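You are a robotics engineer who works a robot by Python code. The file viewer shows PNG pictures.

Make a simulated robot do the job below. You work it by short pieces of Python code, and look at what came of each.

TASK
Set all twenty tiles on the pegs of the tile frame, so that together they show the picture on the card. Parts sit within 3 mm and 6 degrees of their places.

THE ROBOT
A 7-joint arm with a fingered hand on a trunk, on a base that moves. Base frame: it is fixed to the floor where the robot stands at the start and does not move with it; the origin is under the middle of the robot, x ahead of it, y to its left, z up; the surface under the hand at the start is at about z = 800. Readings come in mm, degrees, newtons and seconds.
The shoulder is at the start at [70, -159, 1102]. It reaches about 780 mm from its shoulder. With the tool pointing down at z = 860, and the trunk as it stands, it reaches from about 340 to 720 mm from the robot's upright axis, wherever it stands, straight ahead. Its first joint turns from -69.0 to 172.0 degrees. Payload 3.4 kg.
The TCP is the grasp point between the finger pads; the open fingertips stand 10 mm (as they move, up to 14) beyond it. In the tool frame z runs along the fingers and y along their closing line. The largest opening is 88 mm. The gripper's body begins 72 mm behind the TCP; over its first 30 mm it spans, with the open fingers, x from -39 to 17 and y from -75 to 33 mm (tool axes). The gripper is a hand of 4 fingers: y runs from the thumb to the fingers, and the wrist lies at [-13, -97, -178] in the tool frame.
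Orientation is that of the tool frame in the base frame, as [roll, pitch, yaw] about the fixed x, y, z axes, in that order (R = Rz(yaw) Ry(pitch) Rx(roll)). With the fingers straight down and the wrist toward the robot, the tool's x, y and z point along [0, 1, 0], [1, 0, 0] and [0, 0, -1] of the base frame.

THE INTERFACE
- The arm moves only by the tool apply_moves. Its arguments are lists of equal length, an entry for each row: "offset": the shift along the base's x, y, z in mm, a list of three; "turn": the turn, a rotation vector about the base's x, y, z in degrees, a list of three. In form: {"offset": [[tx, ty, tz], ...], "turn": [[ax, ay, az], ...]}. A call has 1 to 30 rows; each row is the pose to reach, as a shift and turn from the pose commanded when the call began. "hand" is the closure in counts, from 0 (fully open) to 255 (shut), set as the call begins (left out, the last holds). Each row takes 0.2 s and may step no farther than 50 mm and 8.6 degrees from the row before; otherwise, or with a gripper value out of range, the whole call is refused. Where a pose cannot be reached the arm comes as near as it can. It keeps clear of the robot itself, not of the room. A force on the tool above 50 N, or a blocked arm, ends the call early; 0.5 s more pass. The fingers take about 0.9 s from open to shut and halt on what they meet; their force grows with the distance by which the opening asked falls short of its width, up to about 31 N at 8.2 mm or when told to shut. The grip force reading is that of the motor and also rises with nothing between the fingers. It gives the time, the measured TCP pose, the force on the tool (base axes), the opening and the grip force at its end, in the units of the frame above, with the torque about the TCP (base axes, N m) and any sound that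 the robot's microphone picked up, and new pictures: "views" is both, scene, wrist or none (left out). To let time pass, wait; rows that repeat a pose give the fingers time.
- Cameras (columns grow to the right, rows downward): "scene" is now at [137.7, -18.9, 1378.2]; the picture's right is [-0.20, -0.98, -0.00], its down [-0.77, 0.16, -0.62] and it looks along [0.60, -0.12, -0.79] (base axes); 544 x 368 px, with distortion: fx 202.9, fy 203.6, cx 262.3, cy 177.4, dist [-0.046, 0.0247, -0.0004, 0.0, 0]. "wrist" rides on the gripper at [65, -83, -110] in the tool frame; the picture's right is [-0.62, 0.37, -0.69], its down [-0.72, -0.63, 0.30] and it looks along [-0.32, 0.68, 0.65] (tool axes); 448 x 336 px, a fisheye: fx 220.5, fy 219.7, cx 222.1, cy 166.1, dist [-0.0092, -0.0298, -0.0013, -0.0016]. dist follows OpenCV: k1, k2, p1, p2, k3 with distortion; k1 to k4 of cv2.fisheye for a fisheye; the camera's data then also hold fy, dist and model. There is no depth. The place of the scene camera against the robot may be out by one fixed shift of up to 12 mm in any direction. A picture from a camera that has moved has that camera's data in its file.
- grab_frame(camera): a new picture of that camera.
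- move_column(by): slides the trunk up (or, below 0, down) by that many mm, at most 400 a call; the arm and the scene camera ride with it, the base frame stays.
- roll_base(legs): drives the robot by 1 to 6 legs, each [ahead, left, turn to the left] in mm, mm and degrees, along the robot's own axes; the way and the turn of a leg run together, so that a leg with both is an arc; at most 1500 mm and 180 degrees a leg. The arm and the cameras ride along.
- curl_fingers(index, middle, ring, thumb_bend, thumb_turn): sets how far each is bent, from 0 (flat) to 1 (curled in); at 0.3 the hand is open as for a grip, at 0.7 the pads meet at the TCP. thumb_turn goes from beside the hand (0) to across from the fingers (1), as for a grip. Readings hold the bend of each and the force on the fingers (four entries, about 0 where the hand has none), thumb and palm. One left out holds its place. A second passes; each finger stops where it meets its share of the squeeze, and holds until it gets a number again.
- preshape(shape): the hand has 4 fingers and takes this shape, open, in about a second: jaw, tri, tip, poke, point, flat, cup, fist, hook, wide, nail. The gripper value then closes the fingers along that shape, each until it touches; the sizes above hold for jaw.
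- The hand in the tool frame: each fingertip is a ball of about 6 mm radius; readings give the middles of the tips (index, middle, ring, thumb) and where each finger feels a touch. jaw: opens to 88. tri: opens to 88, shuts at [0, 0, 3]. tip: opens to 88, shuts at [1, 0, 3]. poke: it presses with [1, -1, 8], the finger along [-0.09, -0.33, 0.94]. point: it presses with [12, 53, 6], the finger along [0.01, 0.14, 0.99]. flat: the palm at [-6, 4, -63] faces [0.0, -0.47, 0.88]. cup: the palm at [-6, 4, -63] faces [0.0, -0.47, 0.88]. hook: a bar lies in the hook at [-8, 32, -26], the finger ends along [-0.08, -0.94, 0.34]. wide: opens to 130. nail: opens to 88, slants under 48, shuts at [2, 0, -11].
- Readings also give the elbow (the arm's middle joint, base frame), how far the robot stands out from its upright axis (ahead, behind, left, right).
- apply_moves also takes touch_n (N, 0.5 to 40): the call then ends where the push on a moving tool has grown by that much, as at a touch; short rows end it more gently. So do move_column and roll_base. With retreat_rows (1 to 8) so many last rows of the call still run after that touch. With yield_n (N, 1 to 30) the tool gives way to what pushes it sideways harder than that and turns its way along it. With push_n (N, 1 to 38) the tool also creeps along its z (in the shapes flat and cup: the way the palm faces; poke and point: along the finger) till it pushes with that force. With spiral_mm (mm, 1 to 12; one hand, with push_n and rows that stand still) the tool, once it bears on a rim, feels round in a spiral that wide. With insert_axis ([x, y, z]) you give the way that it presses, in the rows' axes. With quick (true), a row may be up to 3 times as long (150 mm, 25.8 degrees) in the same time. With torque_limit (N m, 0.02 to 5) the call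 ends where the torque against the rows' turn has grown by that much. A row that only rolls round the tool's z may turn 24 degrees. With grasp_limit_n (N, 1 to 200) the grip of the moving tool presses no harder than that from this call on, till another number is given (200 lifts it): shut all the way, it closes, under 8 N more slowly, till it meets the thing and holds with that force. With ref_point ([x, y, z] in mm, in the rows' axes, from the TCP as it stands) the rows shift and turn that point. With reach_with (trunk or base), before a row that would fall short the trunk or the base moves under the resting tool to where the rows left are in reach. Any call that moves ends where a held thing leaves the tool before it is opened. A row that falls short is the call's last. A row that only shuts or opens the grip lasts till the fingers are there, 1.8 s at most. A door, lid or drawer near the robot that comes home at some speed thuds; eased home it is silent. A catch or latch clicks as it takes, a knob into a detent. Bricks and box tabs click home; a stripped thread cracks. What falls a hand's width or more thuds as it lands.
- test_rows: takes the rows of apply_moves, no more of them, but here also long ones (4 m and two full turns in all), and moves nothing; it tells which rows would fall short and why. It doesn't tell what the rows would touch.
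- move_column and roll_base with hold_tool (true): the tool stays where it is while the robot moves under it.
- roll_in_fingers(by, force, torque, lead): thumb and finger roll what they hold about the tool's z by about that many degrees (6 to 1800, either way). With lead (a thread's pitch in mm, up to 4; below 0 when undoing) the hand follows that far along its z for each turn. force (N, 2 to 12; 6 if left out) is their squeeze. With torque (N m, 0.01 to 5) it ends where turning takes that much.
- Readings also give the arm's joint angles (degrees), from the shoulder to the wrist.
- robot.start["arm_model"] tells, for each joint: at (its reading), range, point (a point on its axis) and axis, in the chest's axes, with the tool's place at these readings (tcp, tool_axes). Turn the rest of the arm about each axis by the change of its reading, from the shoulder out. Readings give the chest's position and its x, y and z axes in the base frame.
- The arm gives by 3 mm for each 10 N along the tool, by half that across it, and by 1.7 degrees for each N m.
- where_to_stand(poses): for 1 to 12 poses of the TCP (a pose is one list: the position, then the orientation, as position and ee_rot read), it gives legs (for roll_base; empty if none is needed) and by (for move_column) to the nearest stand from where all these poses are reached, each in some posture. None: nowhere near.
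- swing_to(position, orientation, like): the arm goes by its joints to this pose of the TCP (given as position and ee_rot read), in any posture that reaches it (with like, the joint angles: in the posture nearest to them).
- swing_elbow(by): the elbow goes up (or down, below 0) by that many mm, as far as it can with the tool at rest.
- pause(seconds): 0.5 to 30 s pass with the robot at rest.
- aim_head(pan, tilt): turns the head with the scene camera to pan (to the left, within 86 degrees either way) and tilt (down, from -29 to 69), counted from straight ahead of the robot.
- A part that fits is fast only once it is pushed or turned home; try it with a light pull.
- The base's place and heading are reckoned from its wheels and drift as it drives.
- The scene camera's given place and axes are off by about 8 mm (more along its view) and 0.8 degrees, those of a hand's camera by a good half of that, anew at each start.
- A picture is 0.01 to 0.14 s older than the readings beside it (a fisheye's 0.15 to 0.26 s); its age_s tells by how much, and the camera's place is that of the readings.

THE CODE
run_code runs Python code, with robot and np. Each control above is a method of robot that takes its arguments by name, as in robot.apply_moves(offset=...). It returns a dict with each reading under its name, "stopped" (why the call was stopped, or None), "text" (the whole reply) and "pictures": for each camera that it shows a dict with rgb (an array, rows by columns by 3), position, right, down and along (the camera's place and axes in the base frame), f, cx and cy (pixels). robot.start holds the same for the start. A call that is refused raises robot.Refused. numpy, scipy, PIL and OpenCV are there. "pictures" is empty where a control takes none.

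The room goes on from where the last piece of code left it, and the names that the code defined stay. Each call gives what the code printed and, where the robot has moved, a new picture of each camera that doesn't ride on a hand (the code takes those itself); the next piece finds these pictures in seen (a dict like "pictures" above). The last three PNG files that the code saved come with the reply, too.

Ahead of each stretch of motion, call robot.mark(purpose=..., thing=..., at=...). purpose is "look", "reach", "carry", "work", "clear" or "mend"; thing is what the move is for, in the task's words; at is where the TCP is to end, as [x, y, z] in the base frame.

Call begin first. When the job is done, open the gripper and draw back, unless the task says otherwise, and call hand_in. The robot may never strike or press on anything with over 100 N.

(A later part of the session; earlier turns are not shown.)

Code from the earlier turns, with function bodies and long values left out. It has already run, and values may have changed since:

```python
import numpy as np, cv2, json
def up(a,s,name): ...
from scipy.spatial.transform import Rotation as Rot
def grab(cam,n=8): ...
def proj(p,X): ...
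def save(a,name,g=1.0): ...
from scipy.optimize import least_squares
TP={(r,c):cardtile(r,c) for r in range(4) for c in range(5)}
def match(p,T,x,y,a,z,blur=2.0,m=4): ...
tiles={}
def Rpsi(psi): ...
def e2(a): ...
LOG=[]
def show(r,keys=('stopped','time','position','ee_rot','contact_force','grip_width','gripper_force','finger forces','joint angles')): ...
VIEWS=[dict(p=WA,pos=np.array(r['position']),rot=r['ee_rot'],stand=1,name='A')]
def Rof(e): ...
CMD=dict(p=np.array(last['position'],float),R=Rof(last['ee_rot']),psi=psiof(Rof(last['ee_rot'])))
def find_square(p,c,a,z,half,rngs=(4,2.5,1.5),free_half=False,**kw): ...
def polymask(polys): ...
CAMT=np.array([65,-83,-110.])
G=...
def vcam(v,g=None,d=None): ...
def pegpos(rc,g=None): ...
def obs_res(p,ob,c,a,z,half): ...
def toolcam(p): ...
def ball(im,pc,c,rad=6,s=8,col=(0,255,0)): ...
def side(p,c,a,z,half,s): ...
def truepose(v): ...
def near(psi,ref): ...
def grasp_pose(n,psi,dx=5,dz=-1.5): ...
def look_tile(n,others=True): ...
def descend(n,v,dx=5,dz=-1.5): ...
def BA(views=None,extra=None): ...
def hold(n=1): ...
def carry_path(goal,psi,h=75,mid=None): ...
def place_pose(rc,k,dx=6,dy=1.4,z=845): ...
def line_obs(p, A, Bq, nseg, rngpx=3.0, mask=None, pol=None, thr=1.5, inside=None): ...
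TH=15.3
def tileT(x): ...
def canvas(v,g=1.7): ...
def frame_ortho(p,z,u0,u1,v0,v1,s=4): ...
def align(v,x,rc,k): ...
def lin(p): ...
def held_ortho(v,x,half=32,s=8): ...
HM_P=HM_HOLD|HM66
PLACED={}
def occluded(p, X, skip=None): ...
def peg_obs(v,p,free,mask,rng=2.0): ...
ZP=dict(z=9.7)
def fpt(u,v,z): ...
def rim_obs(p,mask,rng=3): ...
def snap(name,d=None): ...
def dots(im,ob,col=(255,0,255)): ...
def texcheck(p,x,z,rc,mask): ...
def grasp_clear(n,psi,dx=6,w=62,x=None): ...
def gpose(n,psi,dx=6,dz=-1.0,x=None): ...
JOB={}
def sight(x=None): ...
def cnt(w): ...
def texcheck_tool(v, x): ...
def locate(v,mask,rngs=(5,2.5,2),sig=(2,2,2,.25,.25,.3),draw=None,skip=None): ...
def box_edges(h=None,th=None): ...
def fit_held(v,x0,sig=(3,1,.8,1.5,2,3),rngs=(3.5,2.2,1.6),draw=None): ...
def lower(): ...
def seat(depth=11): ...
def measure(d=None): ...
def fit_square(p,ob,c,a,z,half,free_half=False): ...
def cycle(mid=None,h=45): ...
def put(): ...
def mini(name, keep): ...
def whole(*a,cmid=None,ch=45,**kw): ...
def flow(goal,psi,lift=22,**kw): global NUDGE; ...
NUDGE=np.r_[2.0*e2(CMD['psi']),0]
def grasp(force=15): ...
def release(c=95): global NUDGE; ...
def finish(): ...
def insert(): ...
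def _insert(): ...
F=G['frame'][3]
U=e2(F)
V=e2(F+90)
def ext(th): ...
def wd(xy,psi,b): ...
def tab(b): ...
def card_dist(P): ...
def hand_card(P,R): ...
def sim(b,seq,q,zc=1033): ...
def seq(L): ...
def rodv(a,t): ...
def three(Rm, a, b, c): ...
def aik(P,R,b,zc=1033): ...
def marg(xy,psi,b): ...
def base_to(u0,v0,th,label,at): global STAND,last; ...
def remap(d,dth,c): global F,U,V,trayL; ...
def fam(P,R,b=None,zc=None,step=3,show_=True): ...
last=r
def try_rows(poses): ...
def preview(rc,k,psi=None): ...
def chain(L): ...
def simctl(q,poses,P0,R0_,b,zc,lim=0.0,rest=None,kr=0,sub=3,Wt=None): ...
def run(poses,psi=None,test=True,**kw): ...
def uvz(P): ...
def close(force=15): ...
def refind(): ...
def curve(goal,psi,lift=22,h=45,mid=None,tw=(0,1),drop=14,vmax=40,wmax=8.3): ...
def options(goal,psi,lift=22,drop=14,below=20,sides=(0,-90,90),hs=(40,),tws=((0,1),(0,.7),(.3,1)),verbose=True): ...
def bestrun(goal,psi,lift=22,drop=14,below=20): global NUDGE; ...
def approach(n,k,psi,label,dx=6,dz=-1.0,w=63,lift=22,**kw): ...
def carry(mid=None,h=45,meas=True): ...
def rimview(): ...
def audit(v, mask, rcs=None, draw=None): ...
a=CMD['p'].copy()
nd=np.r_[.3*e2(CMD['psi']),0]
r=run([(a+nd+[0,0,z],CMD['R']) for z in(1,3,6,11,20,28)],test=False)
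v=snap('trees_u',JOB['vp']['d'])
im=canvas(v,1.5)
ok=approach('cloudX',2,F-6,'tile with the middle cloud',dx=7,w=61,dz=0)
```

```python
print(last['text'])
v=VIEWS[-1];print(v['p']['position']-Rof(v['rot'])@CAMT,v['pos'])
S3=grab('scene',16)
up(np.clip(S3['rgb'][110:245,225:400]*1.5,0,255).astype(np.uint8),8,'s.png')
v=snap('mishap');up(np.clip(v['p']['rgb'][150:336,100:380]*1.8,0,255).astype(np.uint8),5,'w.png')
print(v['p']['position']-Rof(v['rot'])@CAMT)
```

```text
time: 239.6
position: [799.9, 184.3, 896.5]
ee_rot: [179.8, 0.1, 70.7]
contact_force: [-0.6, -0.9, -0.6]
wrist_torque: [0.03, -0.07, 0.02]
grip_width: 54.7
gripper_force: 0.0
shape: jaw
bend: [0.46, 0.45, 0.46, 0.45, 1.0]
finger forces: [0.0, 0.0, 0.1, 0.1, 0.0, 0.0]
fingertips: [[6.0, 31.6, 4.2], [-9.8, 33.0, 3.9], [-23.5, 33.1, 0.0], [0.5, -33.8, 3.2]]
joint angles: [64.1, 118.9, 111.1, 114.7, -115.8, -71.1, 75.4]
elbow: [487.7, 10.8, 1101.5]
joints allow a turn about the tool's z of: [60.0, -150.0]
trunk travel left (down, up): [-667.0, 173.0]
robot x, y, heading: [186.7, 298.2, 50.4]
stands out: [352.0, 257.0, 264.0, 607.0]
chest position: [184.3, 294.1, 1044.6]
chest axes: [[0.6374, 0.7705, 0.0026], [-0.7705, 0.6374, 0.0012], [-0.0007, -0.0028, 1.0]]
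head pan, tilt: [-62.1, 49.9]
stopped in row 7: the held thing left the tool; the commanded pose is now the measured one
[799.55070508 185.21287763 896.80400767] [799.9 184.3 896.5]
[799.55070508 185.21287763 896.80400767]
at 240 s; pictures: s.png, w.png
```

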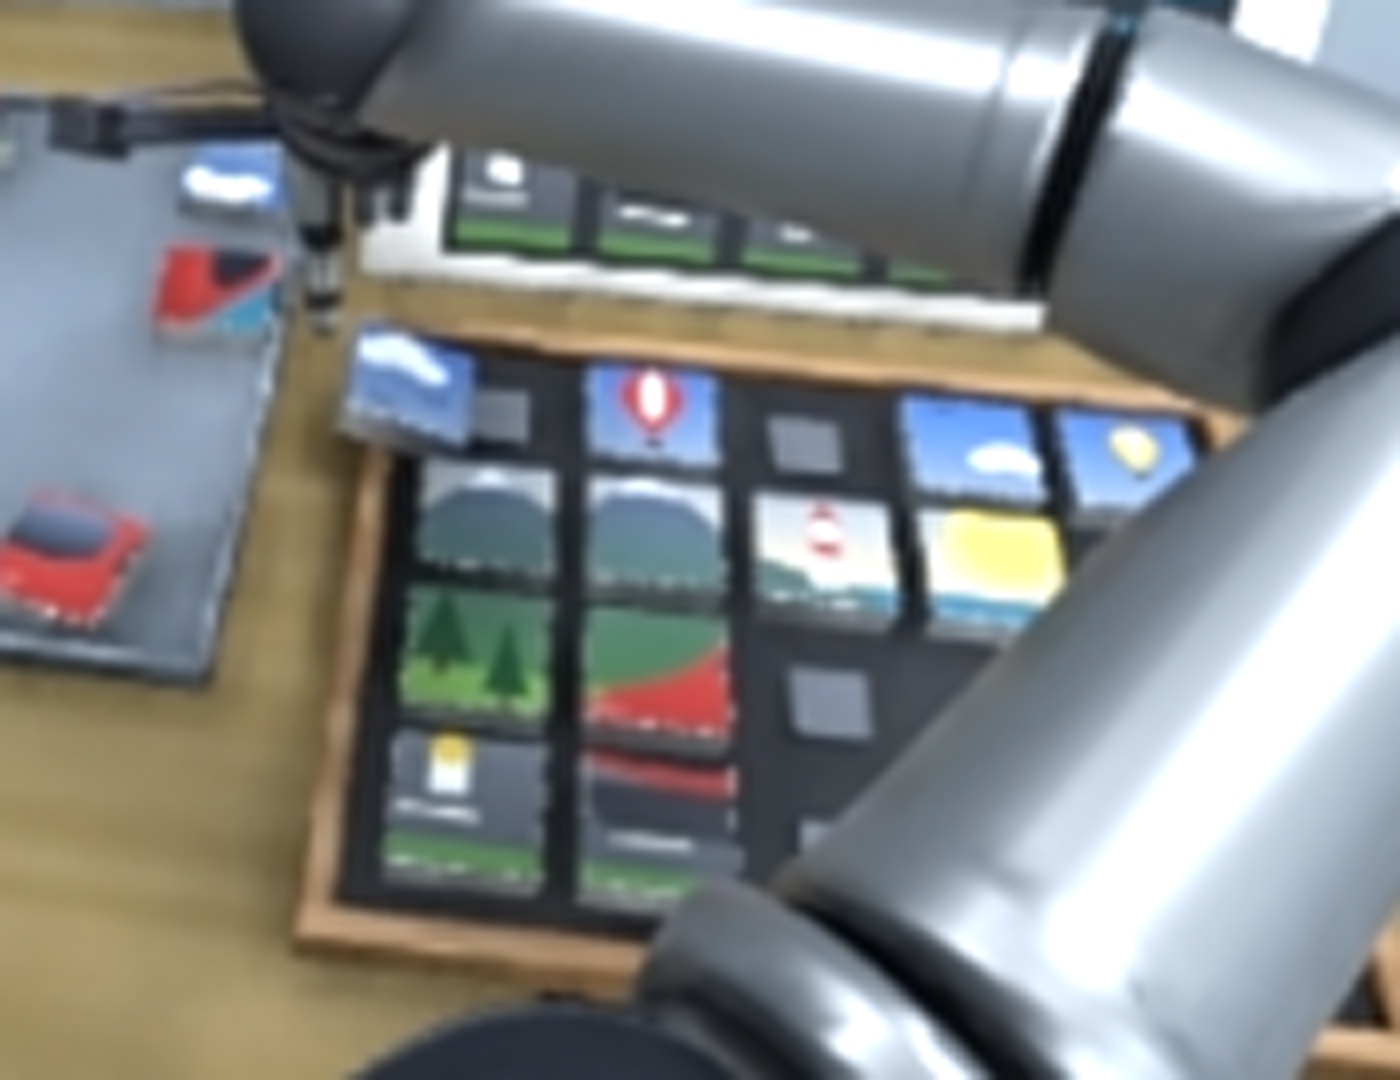

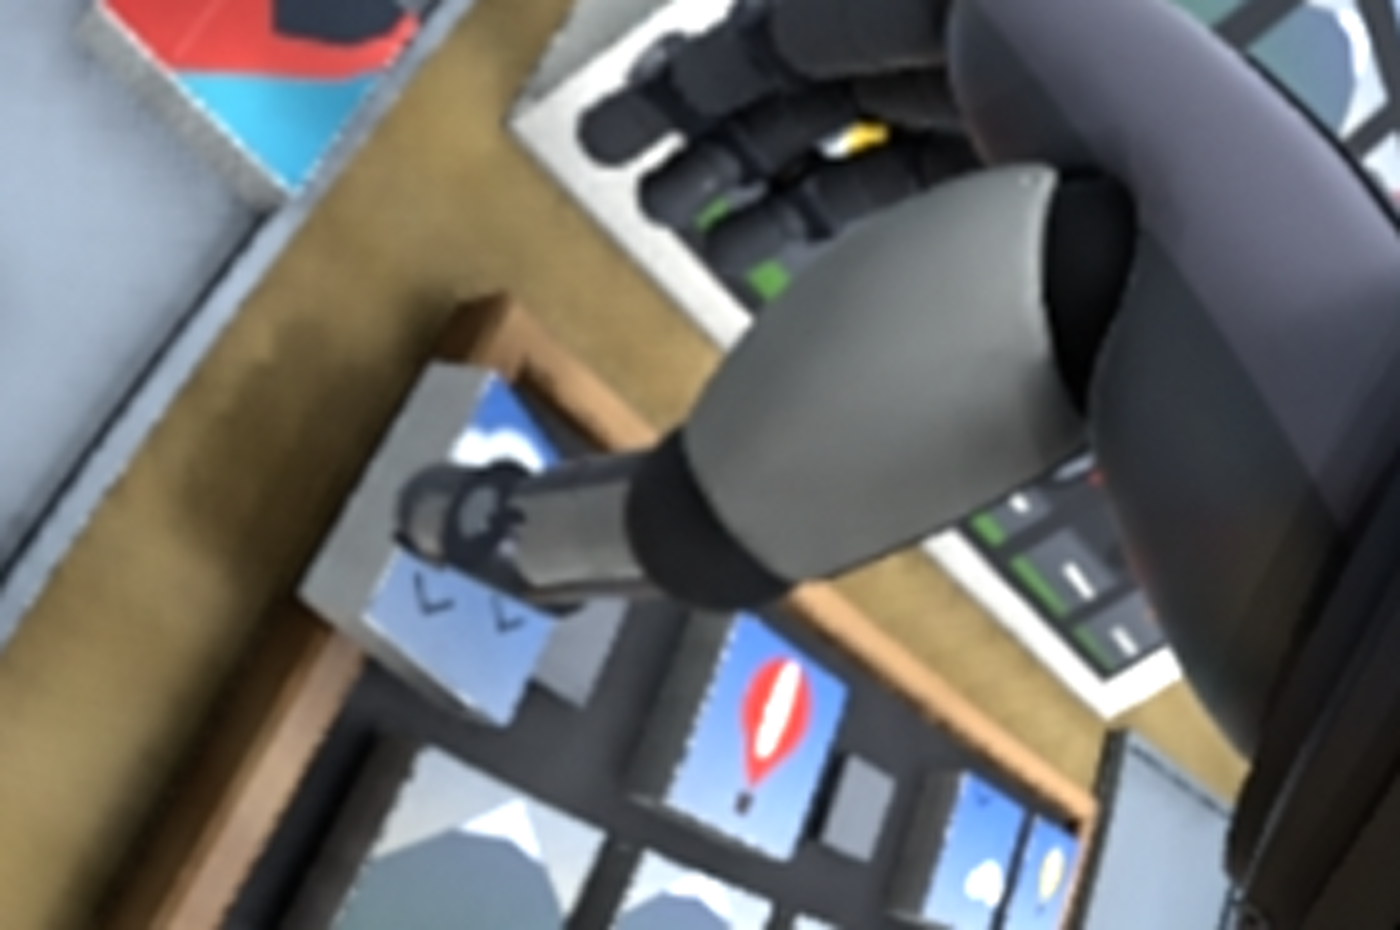

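```python
PLACED.pop((0,0),None)
HM_M=HM_P|polymask([[(470,810),(550,665),(610,670),(660,740),(680,830),(610,900)]])
im=canvas(v,1.6);d,sd=locate(v,HM_M,rngs=(6,3,2),sig=(4,4,3,.3,.3,.6),draw=im);print(audit(v,HM_M))
p=vcam(v)
for n in('rear','cloudX','wheelL'):
    x=tiles[n]['fine'];f,e=match(p,TP[tiles[n]['rc']],*x,G['tz'],blur=1.2);o=find_square(p,f[:2],f[2],G['tz'],G['th'],rngs=(3,2));print(n,x.round(1),f.round(1),round(e,1),o[0].round(1),o[1].round(2));dots(im,[k[1] for k in o[2]],(0,255,255))
# corners of the dropped tile, read off the 5x crop
def c5(x,y): return np.array([100+(x+.5)/5-.5,150+(y+.5)/5-.5])
h_=26.9
corn=[([h_,h_,0],c5(494,374)),([h_,-h_,0],c5(364,617)),([-h_,-h_,0],c5(506,724)),([h_,h_,TH],c5(433,363)),([h_,-h_,TH],c5(298,596))]
X=np.array([c[0] for c in corn]);UVc=np.array([c[1] for c in corn])
def TR(x): return Rpsi(x[3])@Rot.from_euler('xy',x[4:6],degrees=True).as_matrix()
o=least_squares(lambda x:(proj(p,x[:3]+X@TR(x).T)-UVc).ravel(),[*pegpos((0,0))+V*30,832,F,0,10]);xd=o.x
print('dropped',uvz(xd).round(1),'peg',uvz(np.r_[pegpos((0,0)),816.5]).round(1),'psi',(xd[3]-F).round(1),'tilt',xd[4:].round(1),'res',o.fun.round(1))
for sx in(1,-1):
    for sy in(1,-1): print(sx,sy,uvz(xd[:3]+TR(xd)@[sx*h_,sy*h_,TH]).round(1))
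save(im[:,100:1600],'w.png')
```

```text
locate d [ 6.73 -3.96 -1.12 -0.03  0.11 -0.29] sd [0.77 1.33 1.54] peg/rim/tile [(3, 1.1), (11, 0.35), (39, 0.24)]
{(0, 4): (0.1, 0.3, -0.1, 0.07), (0, 1): (-0.9, -0.3, 0.8, 0.33), (0, 3): (-0.6, -1.3, 0.5, 0.19)}
rear [ 873.5  223.5 -107.7] [ 869.1  210.6 -108.1] 11.2 [ 870.1  209.8 -108.4   26.8] 0.38
cloudX [960.2 193.5 154.4] [956.9 180.4 154.5] 6.1 [956.5 180.2 155.1  26.8] 0.42
wheelL [1027.5  337.3    5.3] [1024.8  324.     5.4] 6.7 [1025.7  324.5    5.3   26.8] 0.28
dropped [694.7 382.7 833.5] peg [697.7 361.9 816.5] psi 1.6 tilt [-1.6 18.7] res [ 0.  -0.3 -0.3  0.2 -0.2  0.1 -0.1  0.2  0.5 -0.1]
1 1 [721.2 413.6 828.3]
1 -1 [667.4 412.6 827. ]
-1 1 [722.6 362.7 811.1]
-1 -1 [668.8 361.6 809.7]
at 240 s; pictures: w.png
```

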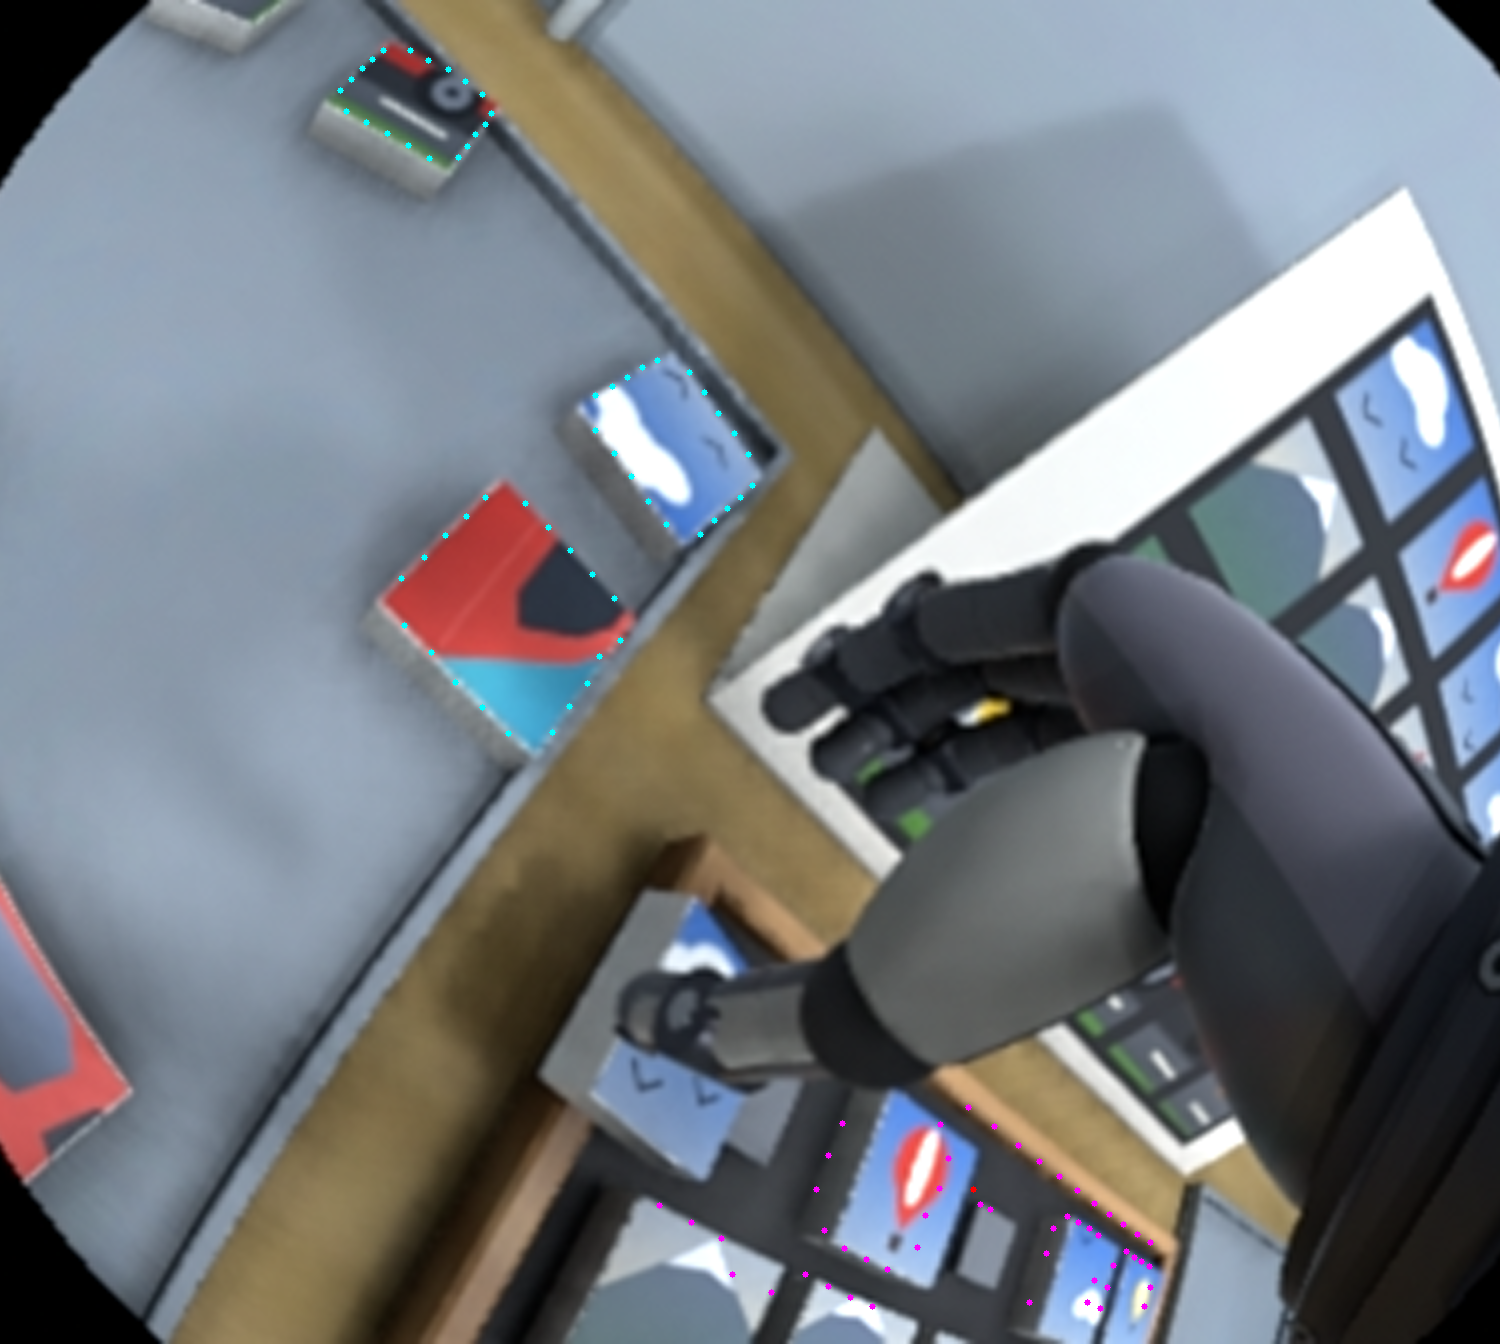

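```python
v['d']=np.array([10,9,0,0,0,0.]);im=canvas(v,1.6);d,sd=locate(v,HM_M,rngs=(3,2,2),sig=(12,12,2,.3,.3,.8),draw=im);print(audit(v,HM_M))
p=vcam(v)
for n in('rear','cloudX','wheelL'):
    x=tiles[n]['fine'];o=find_square(p,x[:2],x[2],G['tz'],G['th'],rngs=(4,3,2));print(n,(o[0][:3]-x).round(1),o[1].round(2));dots(im,[k[1] for k in o[2]],(0,255,255))
save(im[:,100:1600],'w.png')
for vv in VIEWS[-7:-2]:
    p=vcam(vv);s=vv['name']+' d'+str(np.round(vv.get('d',np.zeros(6))[:3],1))
    for n in('rear','cloudX'):
        x=tiles[n]['fine'];f,e=match(p,TP[tiles[n]['rc']],*x,G['tz'],blur=1.2);s+=f' | {n} {(f-x).round(1)} {e:.0f}'
    print(s)
for pp,ps_,rr in LOG[-7:]: print(rr['time'],rr['position'],rr['robot x, y, heading'],rr['chest position'],rr['contact_force'],rr['trunk travel left (down, up)'])
```

```text
locate d [12.02  9.87 -1.14 -0.13  0.07 -0.46] sd [0.72 0.89 1.14] peg/rim/tile [(9, 0.18), (15, 0.21), (47, 0.18)]
{(0, 4): (-0.1, -0.1, 0.6, 0.03), (1, 0): (-0.2, -0.5, 0.4, 0.17), (0, 1): (-0.5, -0.3, 0.2, 0.21), (0, 3): (-0.5, -0.3, -0.3, 0.08)}
rear [ 2.  -0.1 -0.8] 0.37
cloudX [ 1.7 -0.1  0.6] 0.44
wheelL [ 3.8  0.2 -0.1] 0.3
cloudY_h d[0. 0. 0.] | rear [-71.5 -64.8 286.5] 34 | cloudX [-0.2  4.5  0.3] 5
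cloudY_g d[0. 0. 0.] | rear [-40.7 -11.4  45.9] 35 | cloudX [-0.9  3.2 -0.3] 5
cloudY_c d[0. 0. 0.] | rear [-70.7  31.5  -5. ] 35 | cloudX [1.  0.4 0.4] 4
cloudY_p d[ 0.2 -0.8 -0.8] | rear [-0.8 -0.3 -0.7] 10 | cloudX [-1.  -0.3  0.1] 6
cloudY_p d[ 1.1 -1.1 -1.8] | rear [-1.2 -0.2 -0.5] 10 | cloudX [-1.4 -0.1 -0.2] 5
227.8 [827.0, 316.1, 855.5] [186.7, 298.3, 50.4] [186.0, 295.2, 1042.6] [-0.2, 0.0, -0.2] [-659.0, 181.0]
229.7 [829.9, 316.0, 821.9] [186.8, 298.3, 50.4] [186.6, 296.2, 1045.4] [-1.4, -0.3, 0.1] [-665.0, 175.0]
230.9 [829.8, 316.1, 821.8] [186.7, 298.3, 50.4] [186.6, 296.2, 1045.4] [0.1, 0.0, -0.8] [-665.0, 175.0]
234.2 [778.2, 122.1, 847.9] [186.7, 298.3, 50.4] [186.4, 293.6, 1044.6] [-0.3, -0.2, 0.1] [-665.0, 175.0]
236.7 [778.8, 124.6, 831.3] [186.8, 298.3, 50.4] [186.5, 293.5, 1044.5] [-0.2, -0.1, -0.1] [-667.0, 173.0]
237.7 [778.9, 125.4, 830.0] [186.7, 298.3, 50.4] [186.3, 293.6, 1044.6] [0.4, 0.7, -0.9] [-667.0, 173.0]
239.6 [799.9, 184.3, 896.5] [186.7, 298.2, 50.4] [184.3, 294.1, 1044.6] [-0.6, -0.9, -0.6] [-667.0, 173.0]
at 240 s; pictures: w.png
```

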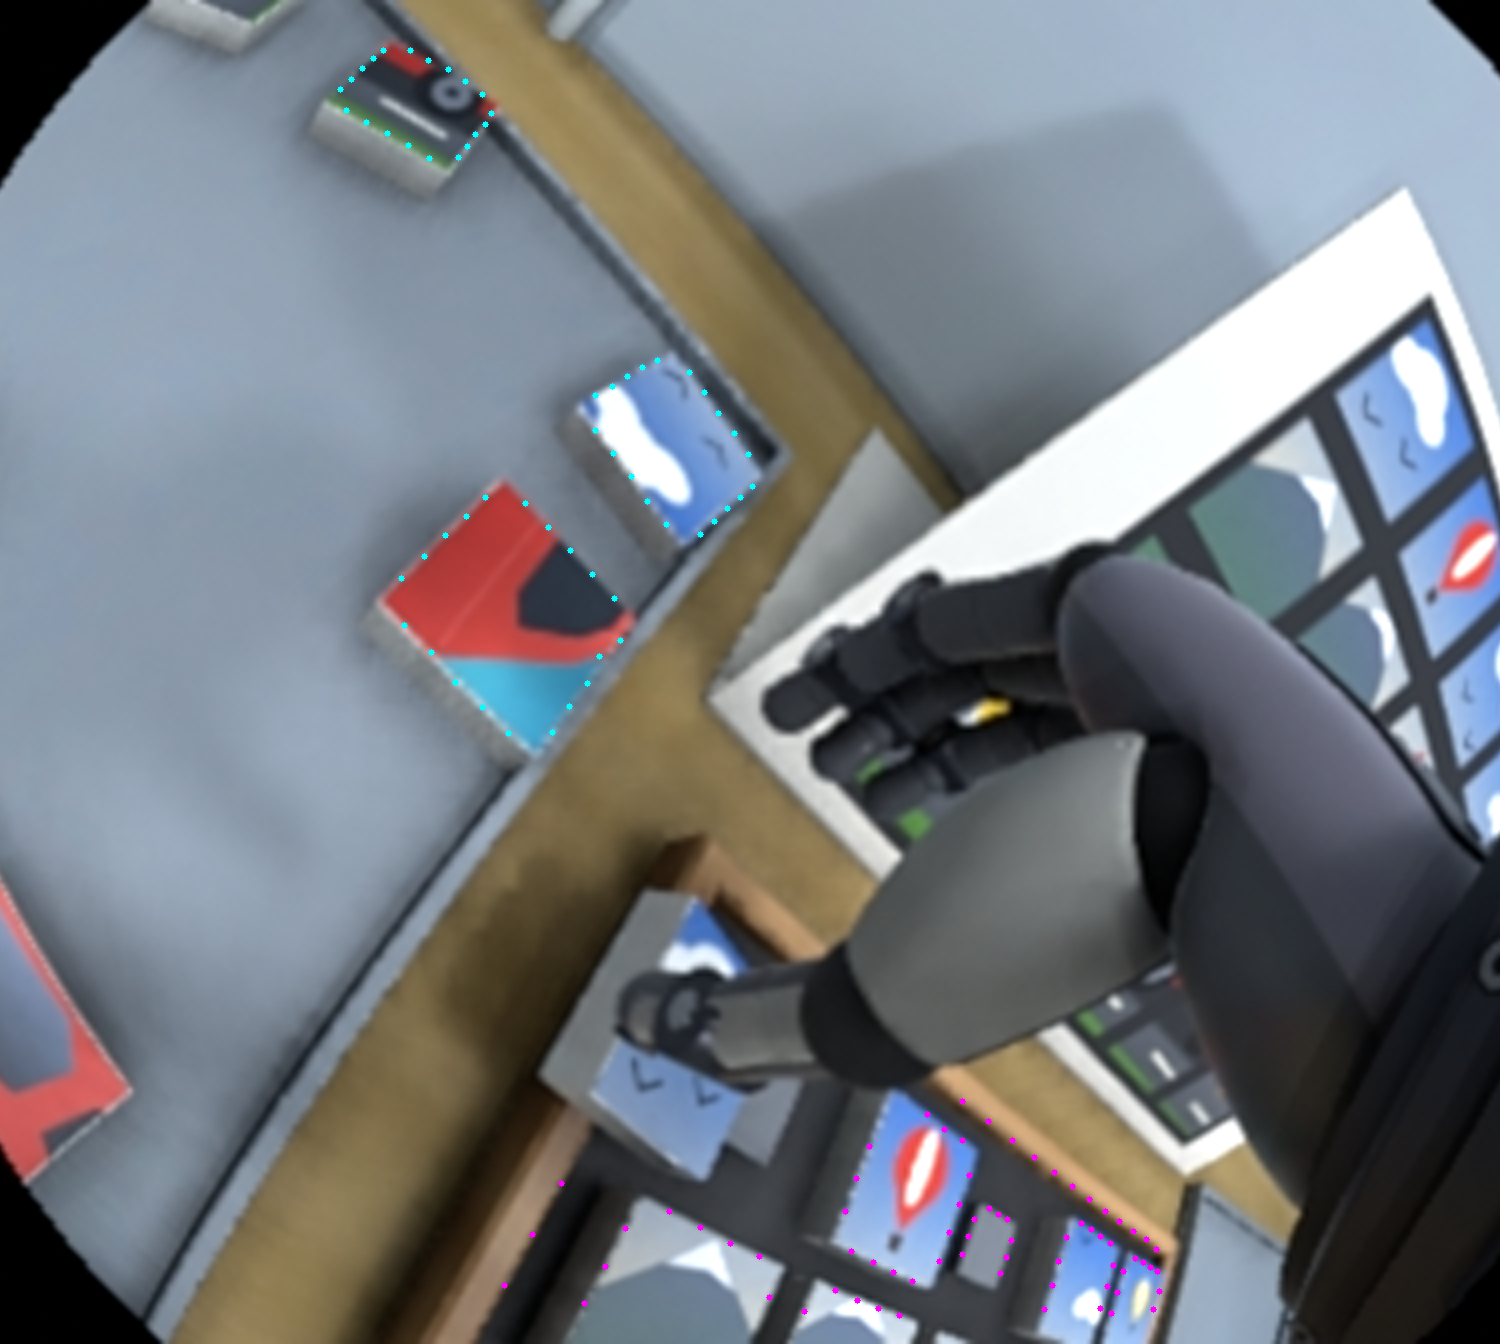

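```python
robot.mark(purpose='mend',thing='tile with the left cloud',at=CMD['p'].tolist())
r=robot.pause(seconds=0.5);last=r;show(r)
v=snap('mishap2');im=canvas(v,1.6);d,sd=locate(v,HM_M,rngs=(4,2,2),sig=(3,3,2,.3,.3,.5),draw=im);print(audit(v,HM_M))
p=vcam(v)
for n in('rear','cloudX','wheelL'):
    x=tiles[n]['fine'];o=find_square(p,x[:2],x[2],G['tz'],G['th'],rngs=(4,3,2));print(n,(o[0][:3]-x).round(1),o[1].round(2));dots(im,[k[1] for k in o[2]],(0,255,255))
save(im[:,100:1600],'a.png')
up(np.clip(v['p']['rgb'][190:320,130:290]*1.9,0,255).astype(np.uint8),9,'w.png')
```

```text
{'stopped': None, 'time': 240.1, 'position': [802.7, 185.0, 894.6], 'ee_rot': [-180.0, 0.0, 70.7], 'contact_force': [-0.1, 0.9, -0.3], 'grip_width': 54.7, 'gripper_force': 0.2, 'finger forces': [0.0, 0.0, 0.0, 0.0, 0.0, 0.0], 'joint angles': [64.2, 119.0, 111.0, 114.7, -115.7, -71.0, 75.3]}
locate d [-0.21 -0.11 -1.5   0.05 -0.04  0.06] sd [0.67 0.8  1.05] peg/rim/tile [(9, 0.24), (16, 0.19), (48, 0.15)]
{(0, 4): (0.3, -0.5, 1.2, 0.03), (1, 0): (0.4, -0.3, -0.6, 0.09), (0, 1): (-0.3, -0.2, 0.1, 0.09), (0, 3): (-0.4, -0.6, 0.1, 0.07)}
rear [ 0.8 -0.4 -0.7] 0.43
cloudX [-0.3 -0.1  0.5] 0.29
wheelL [ 0.1 -1.   0.3] 0.42
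at 240 s; pictures: scene, a.png, w.png
```

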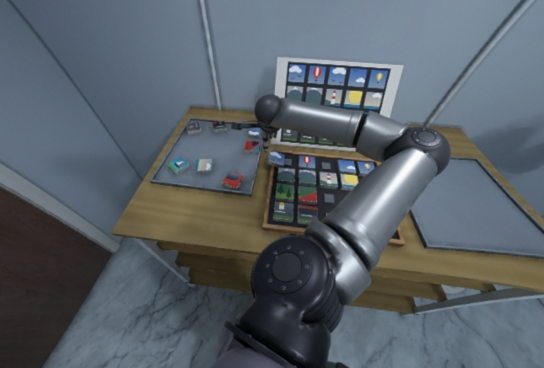

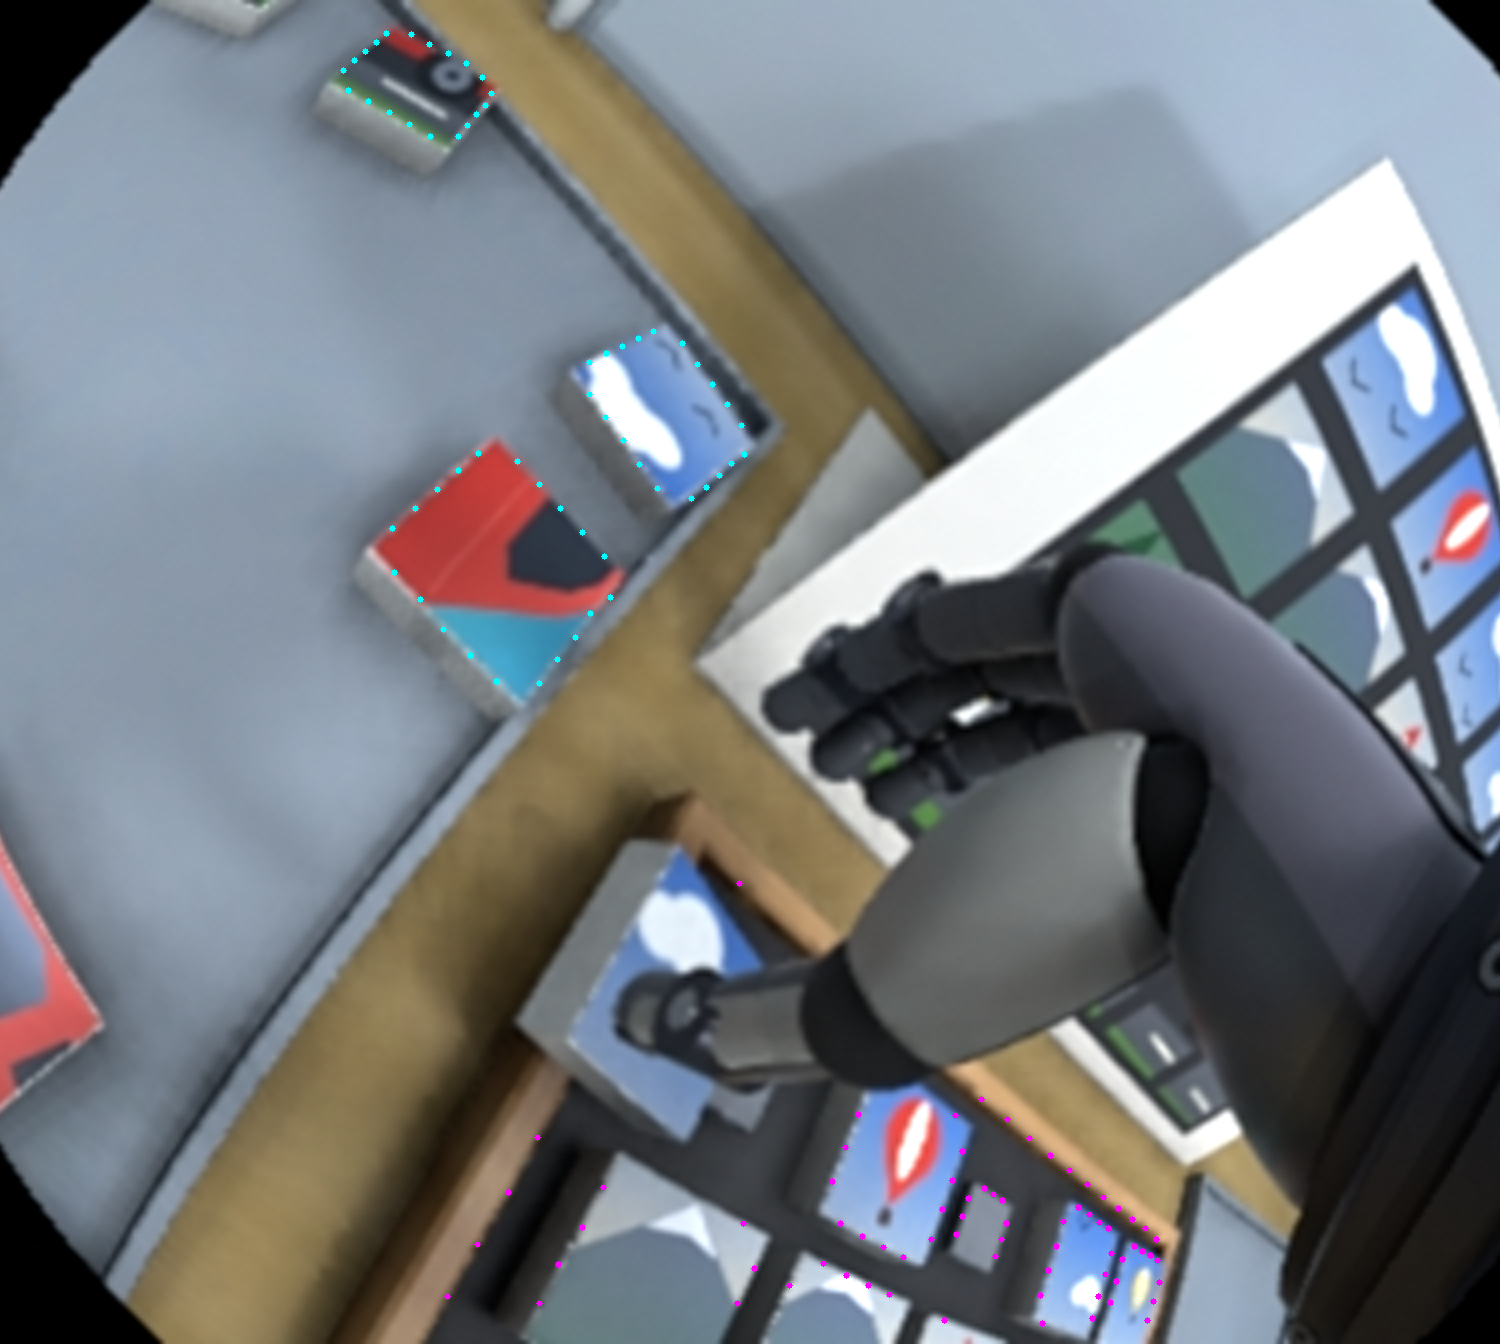

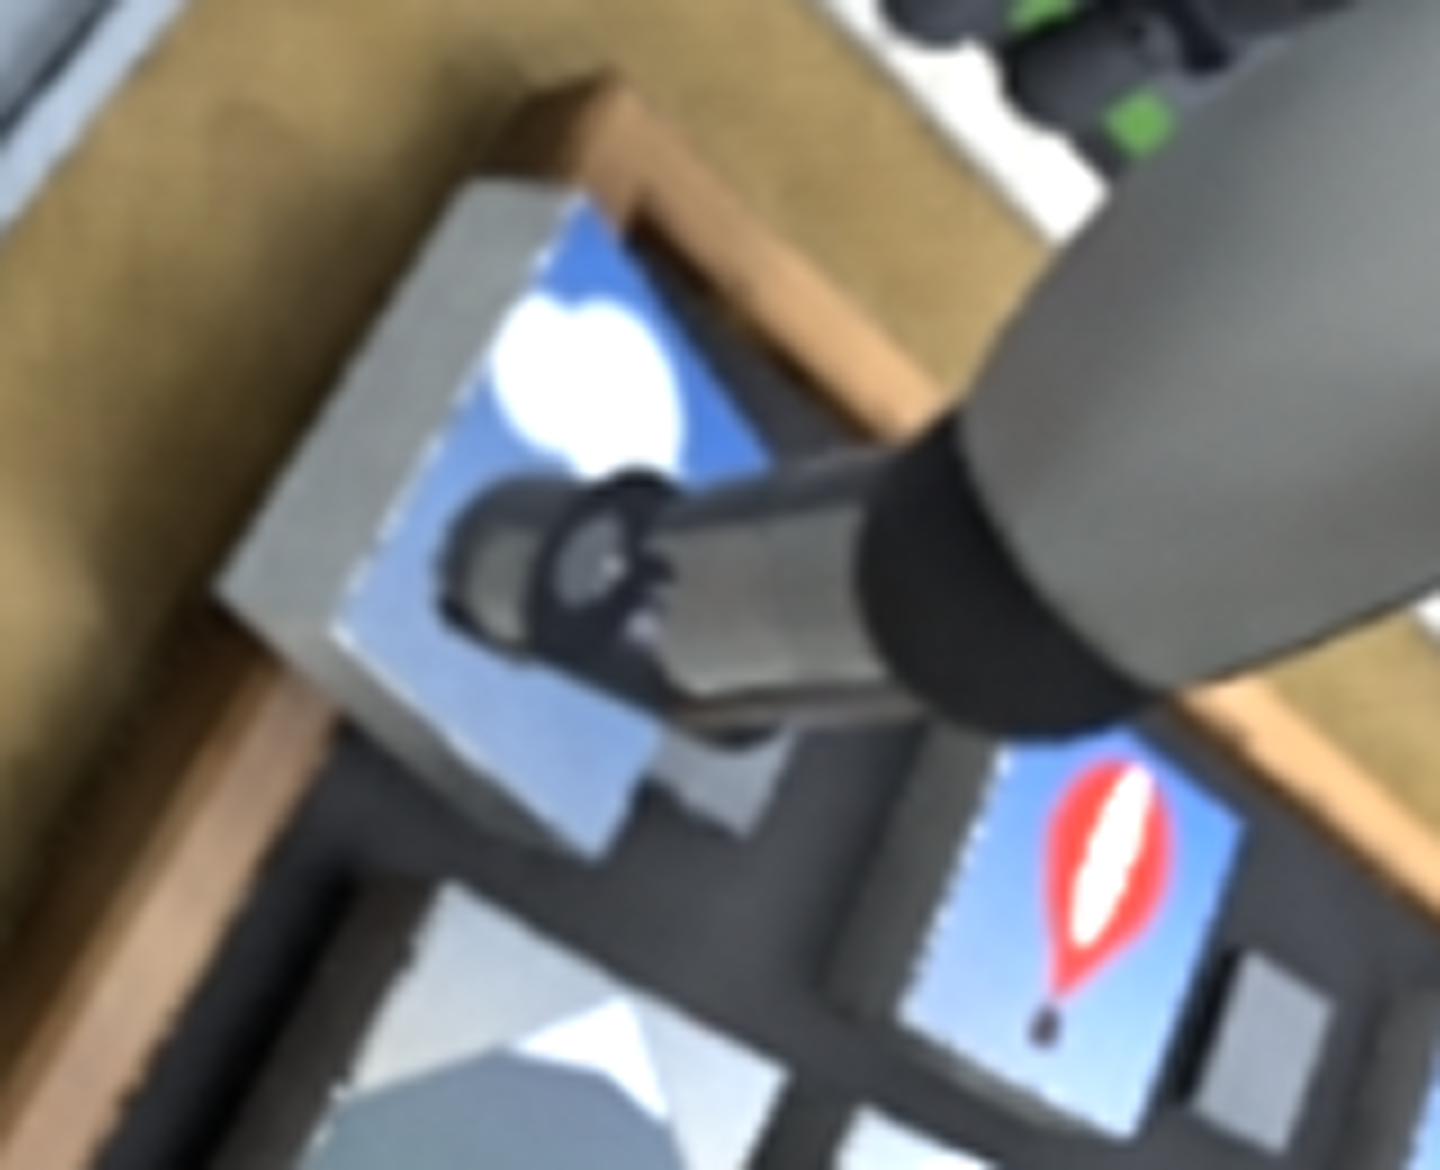

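```python
def c9(x,y): return np.array([130+(x+.5)/9-.5,190+(y+.5)/9-.5])
corn=[([h_,h_,0],c9(581,192)),([h_,-h_,0],c9(332,628)),([-h_,-h_,0],c9(598,864)),([h_,h_,TH],c9(470,176)),([h_,-h_,TH],c9(212,592))]
X=np.array([c[0] for c in corn]);UVc=np.array([c[1] for c in corn])
def drop_res(x):
    e=(proj(p,x[:3]+X@TR(x).T)-UVc).ravel();return e
o=least_squares(drop_res,xd);xd=o.x
print('dropped',uvz(xd).round(1),'peg',uvz(np.r_[pegpos((0,0)),816.5]).round(1),'psi',(xd[3]-F).round(1),'tilt',xd[4:].round(1),'res',o.fun.round(1))
for sx in(1,-1):
    for sy in(1,-1): print(sx,sy,uvz(xd[:3]+TR(xd)@[sx*h_,sy*h_,TH]).round(1))
J=o.jac;print(np.sqrt(np.diag(np.linalg.inv(J.T@J)))*.35)
# with the height tied by contact: its low edge on the board
def drop_res2(x):
    lo=[(x[:3]+TR(x)@[-h_,s*h_,TH])[2] for s in(1,-1)];return np.r_[drop_res(x)/.35,(np.array(lo)-811.3)/.6]
o=least_squares(drop_res2,xd);xe=o.x;print('tied',uvz(xe).round(1),(xe[3]-F).round(1),xe[4:].round(1),o.fun.round(1))
for sx in(1,-1):
    for sy in(1,-1): print(sx,sy,uvz(xe[:3]+TR(xe)@[sx*h_,sy*h_,TH]).round(1))
```

```text
dropped [694.  398.9 835.2] peg [697.7 361.9 816.5] psi 0.5 tilt [-0.  19.1] res [ 0.1 -0.4 -0.3  0.  -0.2  0.  -0.1  0.3  0.4  0.1]
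1 1 [720.7 429.5 829.5]
1 -1 [666.9 429.1 829.5]
-1 1 [721.1 378.7 812. ]
-1 -1 [667.3 378.2 812. ]
[0.25850409 0.56451846 0.84780243 0.47344085 0.69668631 0.59334159]
tied [694.2 398.6 834.7] 0.5 [-0.  19.1] [ 0.2 -1.  -0.8  0.  -0.8 -0.3 -0.3  1.   1.4  0.2  0.3  0.2]
1 1 [720.9 429.3 829.1]
1 -1 [667.1 428.8 829. ]
-1 1 [721.3 378.4 811.5]
-1 -1 [667.5 378.  811.4]
at 240 s; pictures: none, as the robot has not moved
```

```python
import inspect
print(last['text'] if 'text' in last else last)
print(xe, G, CMD, NUDGE, JOB.keys())
r=robot.grab_frame(camera='wrist'); 
from PIL import Image
Image.fromarray(r['pictures']['wrist']['rgb']).resize((1344,1008),Image.BICUBIC).save('w.png')
r=robot.grab_frame(camera='scene'); 
Image.fromarray(r['pictures']['scene']['rgb']).resize((1632,1104),Image.BICUBIC).save('s.png')
```

```text
time: 240.1
position: [802.7, 185.0, 894.6]
ee_rot: [-180.0, 0.0, 70.7]
contact_force: [-0.1, 0.9, -0.3]
mean force: [0.33, -0.25, 0.14]
wrist_torque: [-0.02, -0.01, 0.0]
grip_width: 54.7
gripper_force: 0.2
shape: jaw
bend: [0.46, 0.45, 0.46, 0.45, 1.0]
finger forces: [0.0, 0.0, 0.0, 0.0, 0.0, 0.0]
fingertips: [[6.0, 31.6, 4.2], [-9.8, 33.0, 3.9], [-23.5, 33.1, 0.0], [0.5, -33.8, 3.2]]
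joint angles: [64.2, 119.0, 111.0, 114.7, -115.7, -71.0, 75.3]
elbow: [487.7, 10.8, 1101.5]
trunk travel left (down, up): [-667.0, 173.0]
robot x, y, heading: [186.7, 298.3, 50.4]
stands out: [353.0, 257.0, 264.0, 607.0]
chest position: [187.0, 294.7, 1043.8]
chest axes: [[0.6374, 0.7706, 0.0006], [-0.7706, 0.6374, 0.0019], [0.0011, -0.0017, 1.0]]
head pan, tilt: [-62.0, 49.9]
[ 7.83256714e+02  1.52144729e+02  8.34699394e+02 -1.86727352e+01
 -4.90659756e-02  1.91138413e+01] {'he': array([ 1.64345874,  3.01731737, -0.05883361,  0.03187822, -0.16882485,
        0.26546892]), 'frame': array([633.58036601,  21.43279633, 816.49183059, -19.17379784]), 'pitch': np.float64(67.96058165114177), 'ph': np.float64(14.756673509720182), 'th': np.float64(26.779256192415634), 'tz': np.float64(821.5074084568996), 'stand': {1: array([0., 0., 0.]), 0: array([ 0.48441932, -0.35200019, -0.03509142]), 2: array([0., 0., 0.])}} {'p': array([799.9, 184.3, 896.5]), 'R': array([[ 0.33051389,  0.94379722,  0.00271763],
       [ 0.94379951, -0.33050663, -0.00280094],
       [-0.00174533,  0.00349065, -0.99999238]]), 'psi': np.float64(-25.613819274771465)} [0. 0. 0.] dict_keys(['n', 'k', 'label', 'dx', 'dz', 'w', 'rc', 'vh', 'x'])
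at 240 s; pictures: w.png, s.png
```

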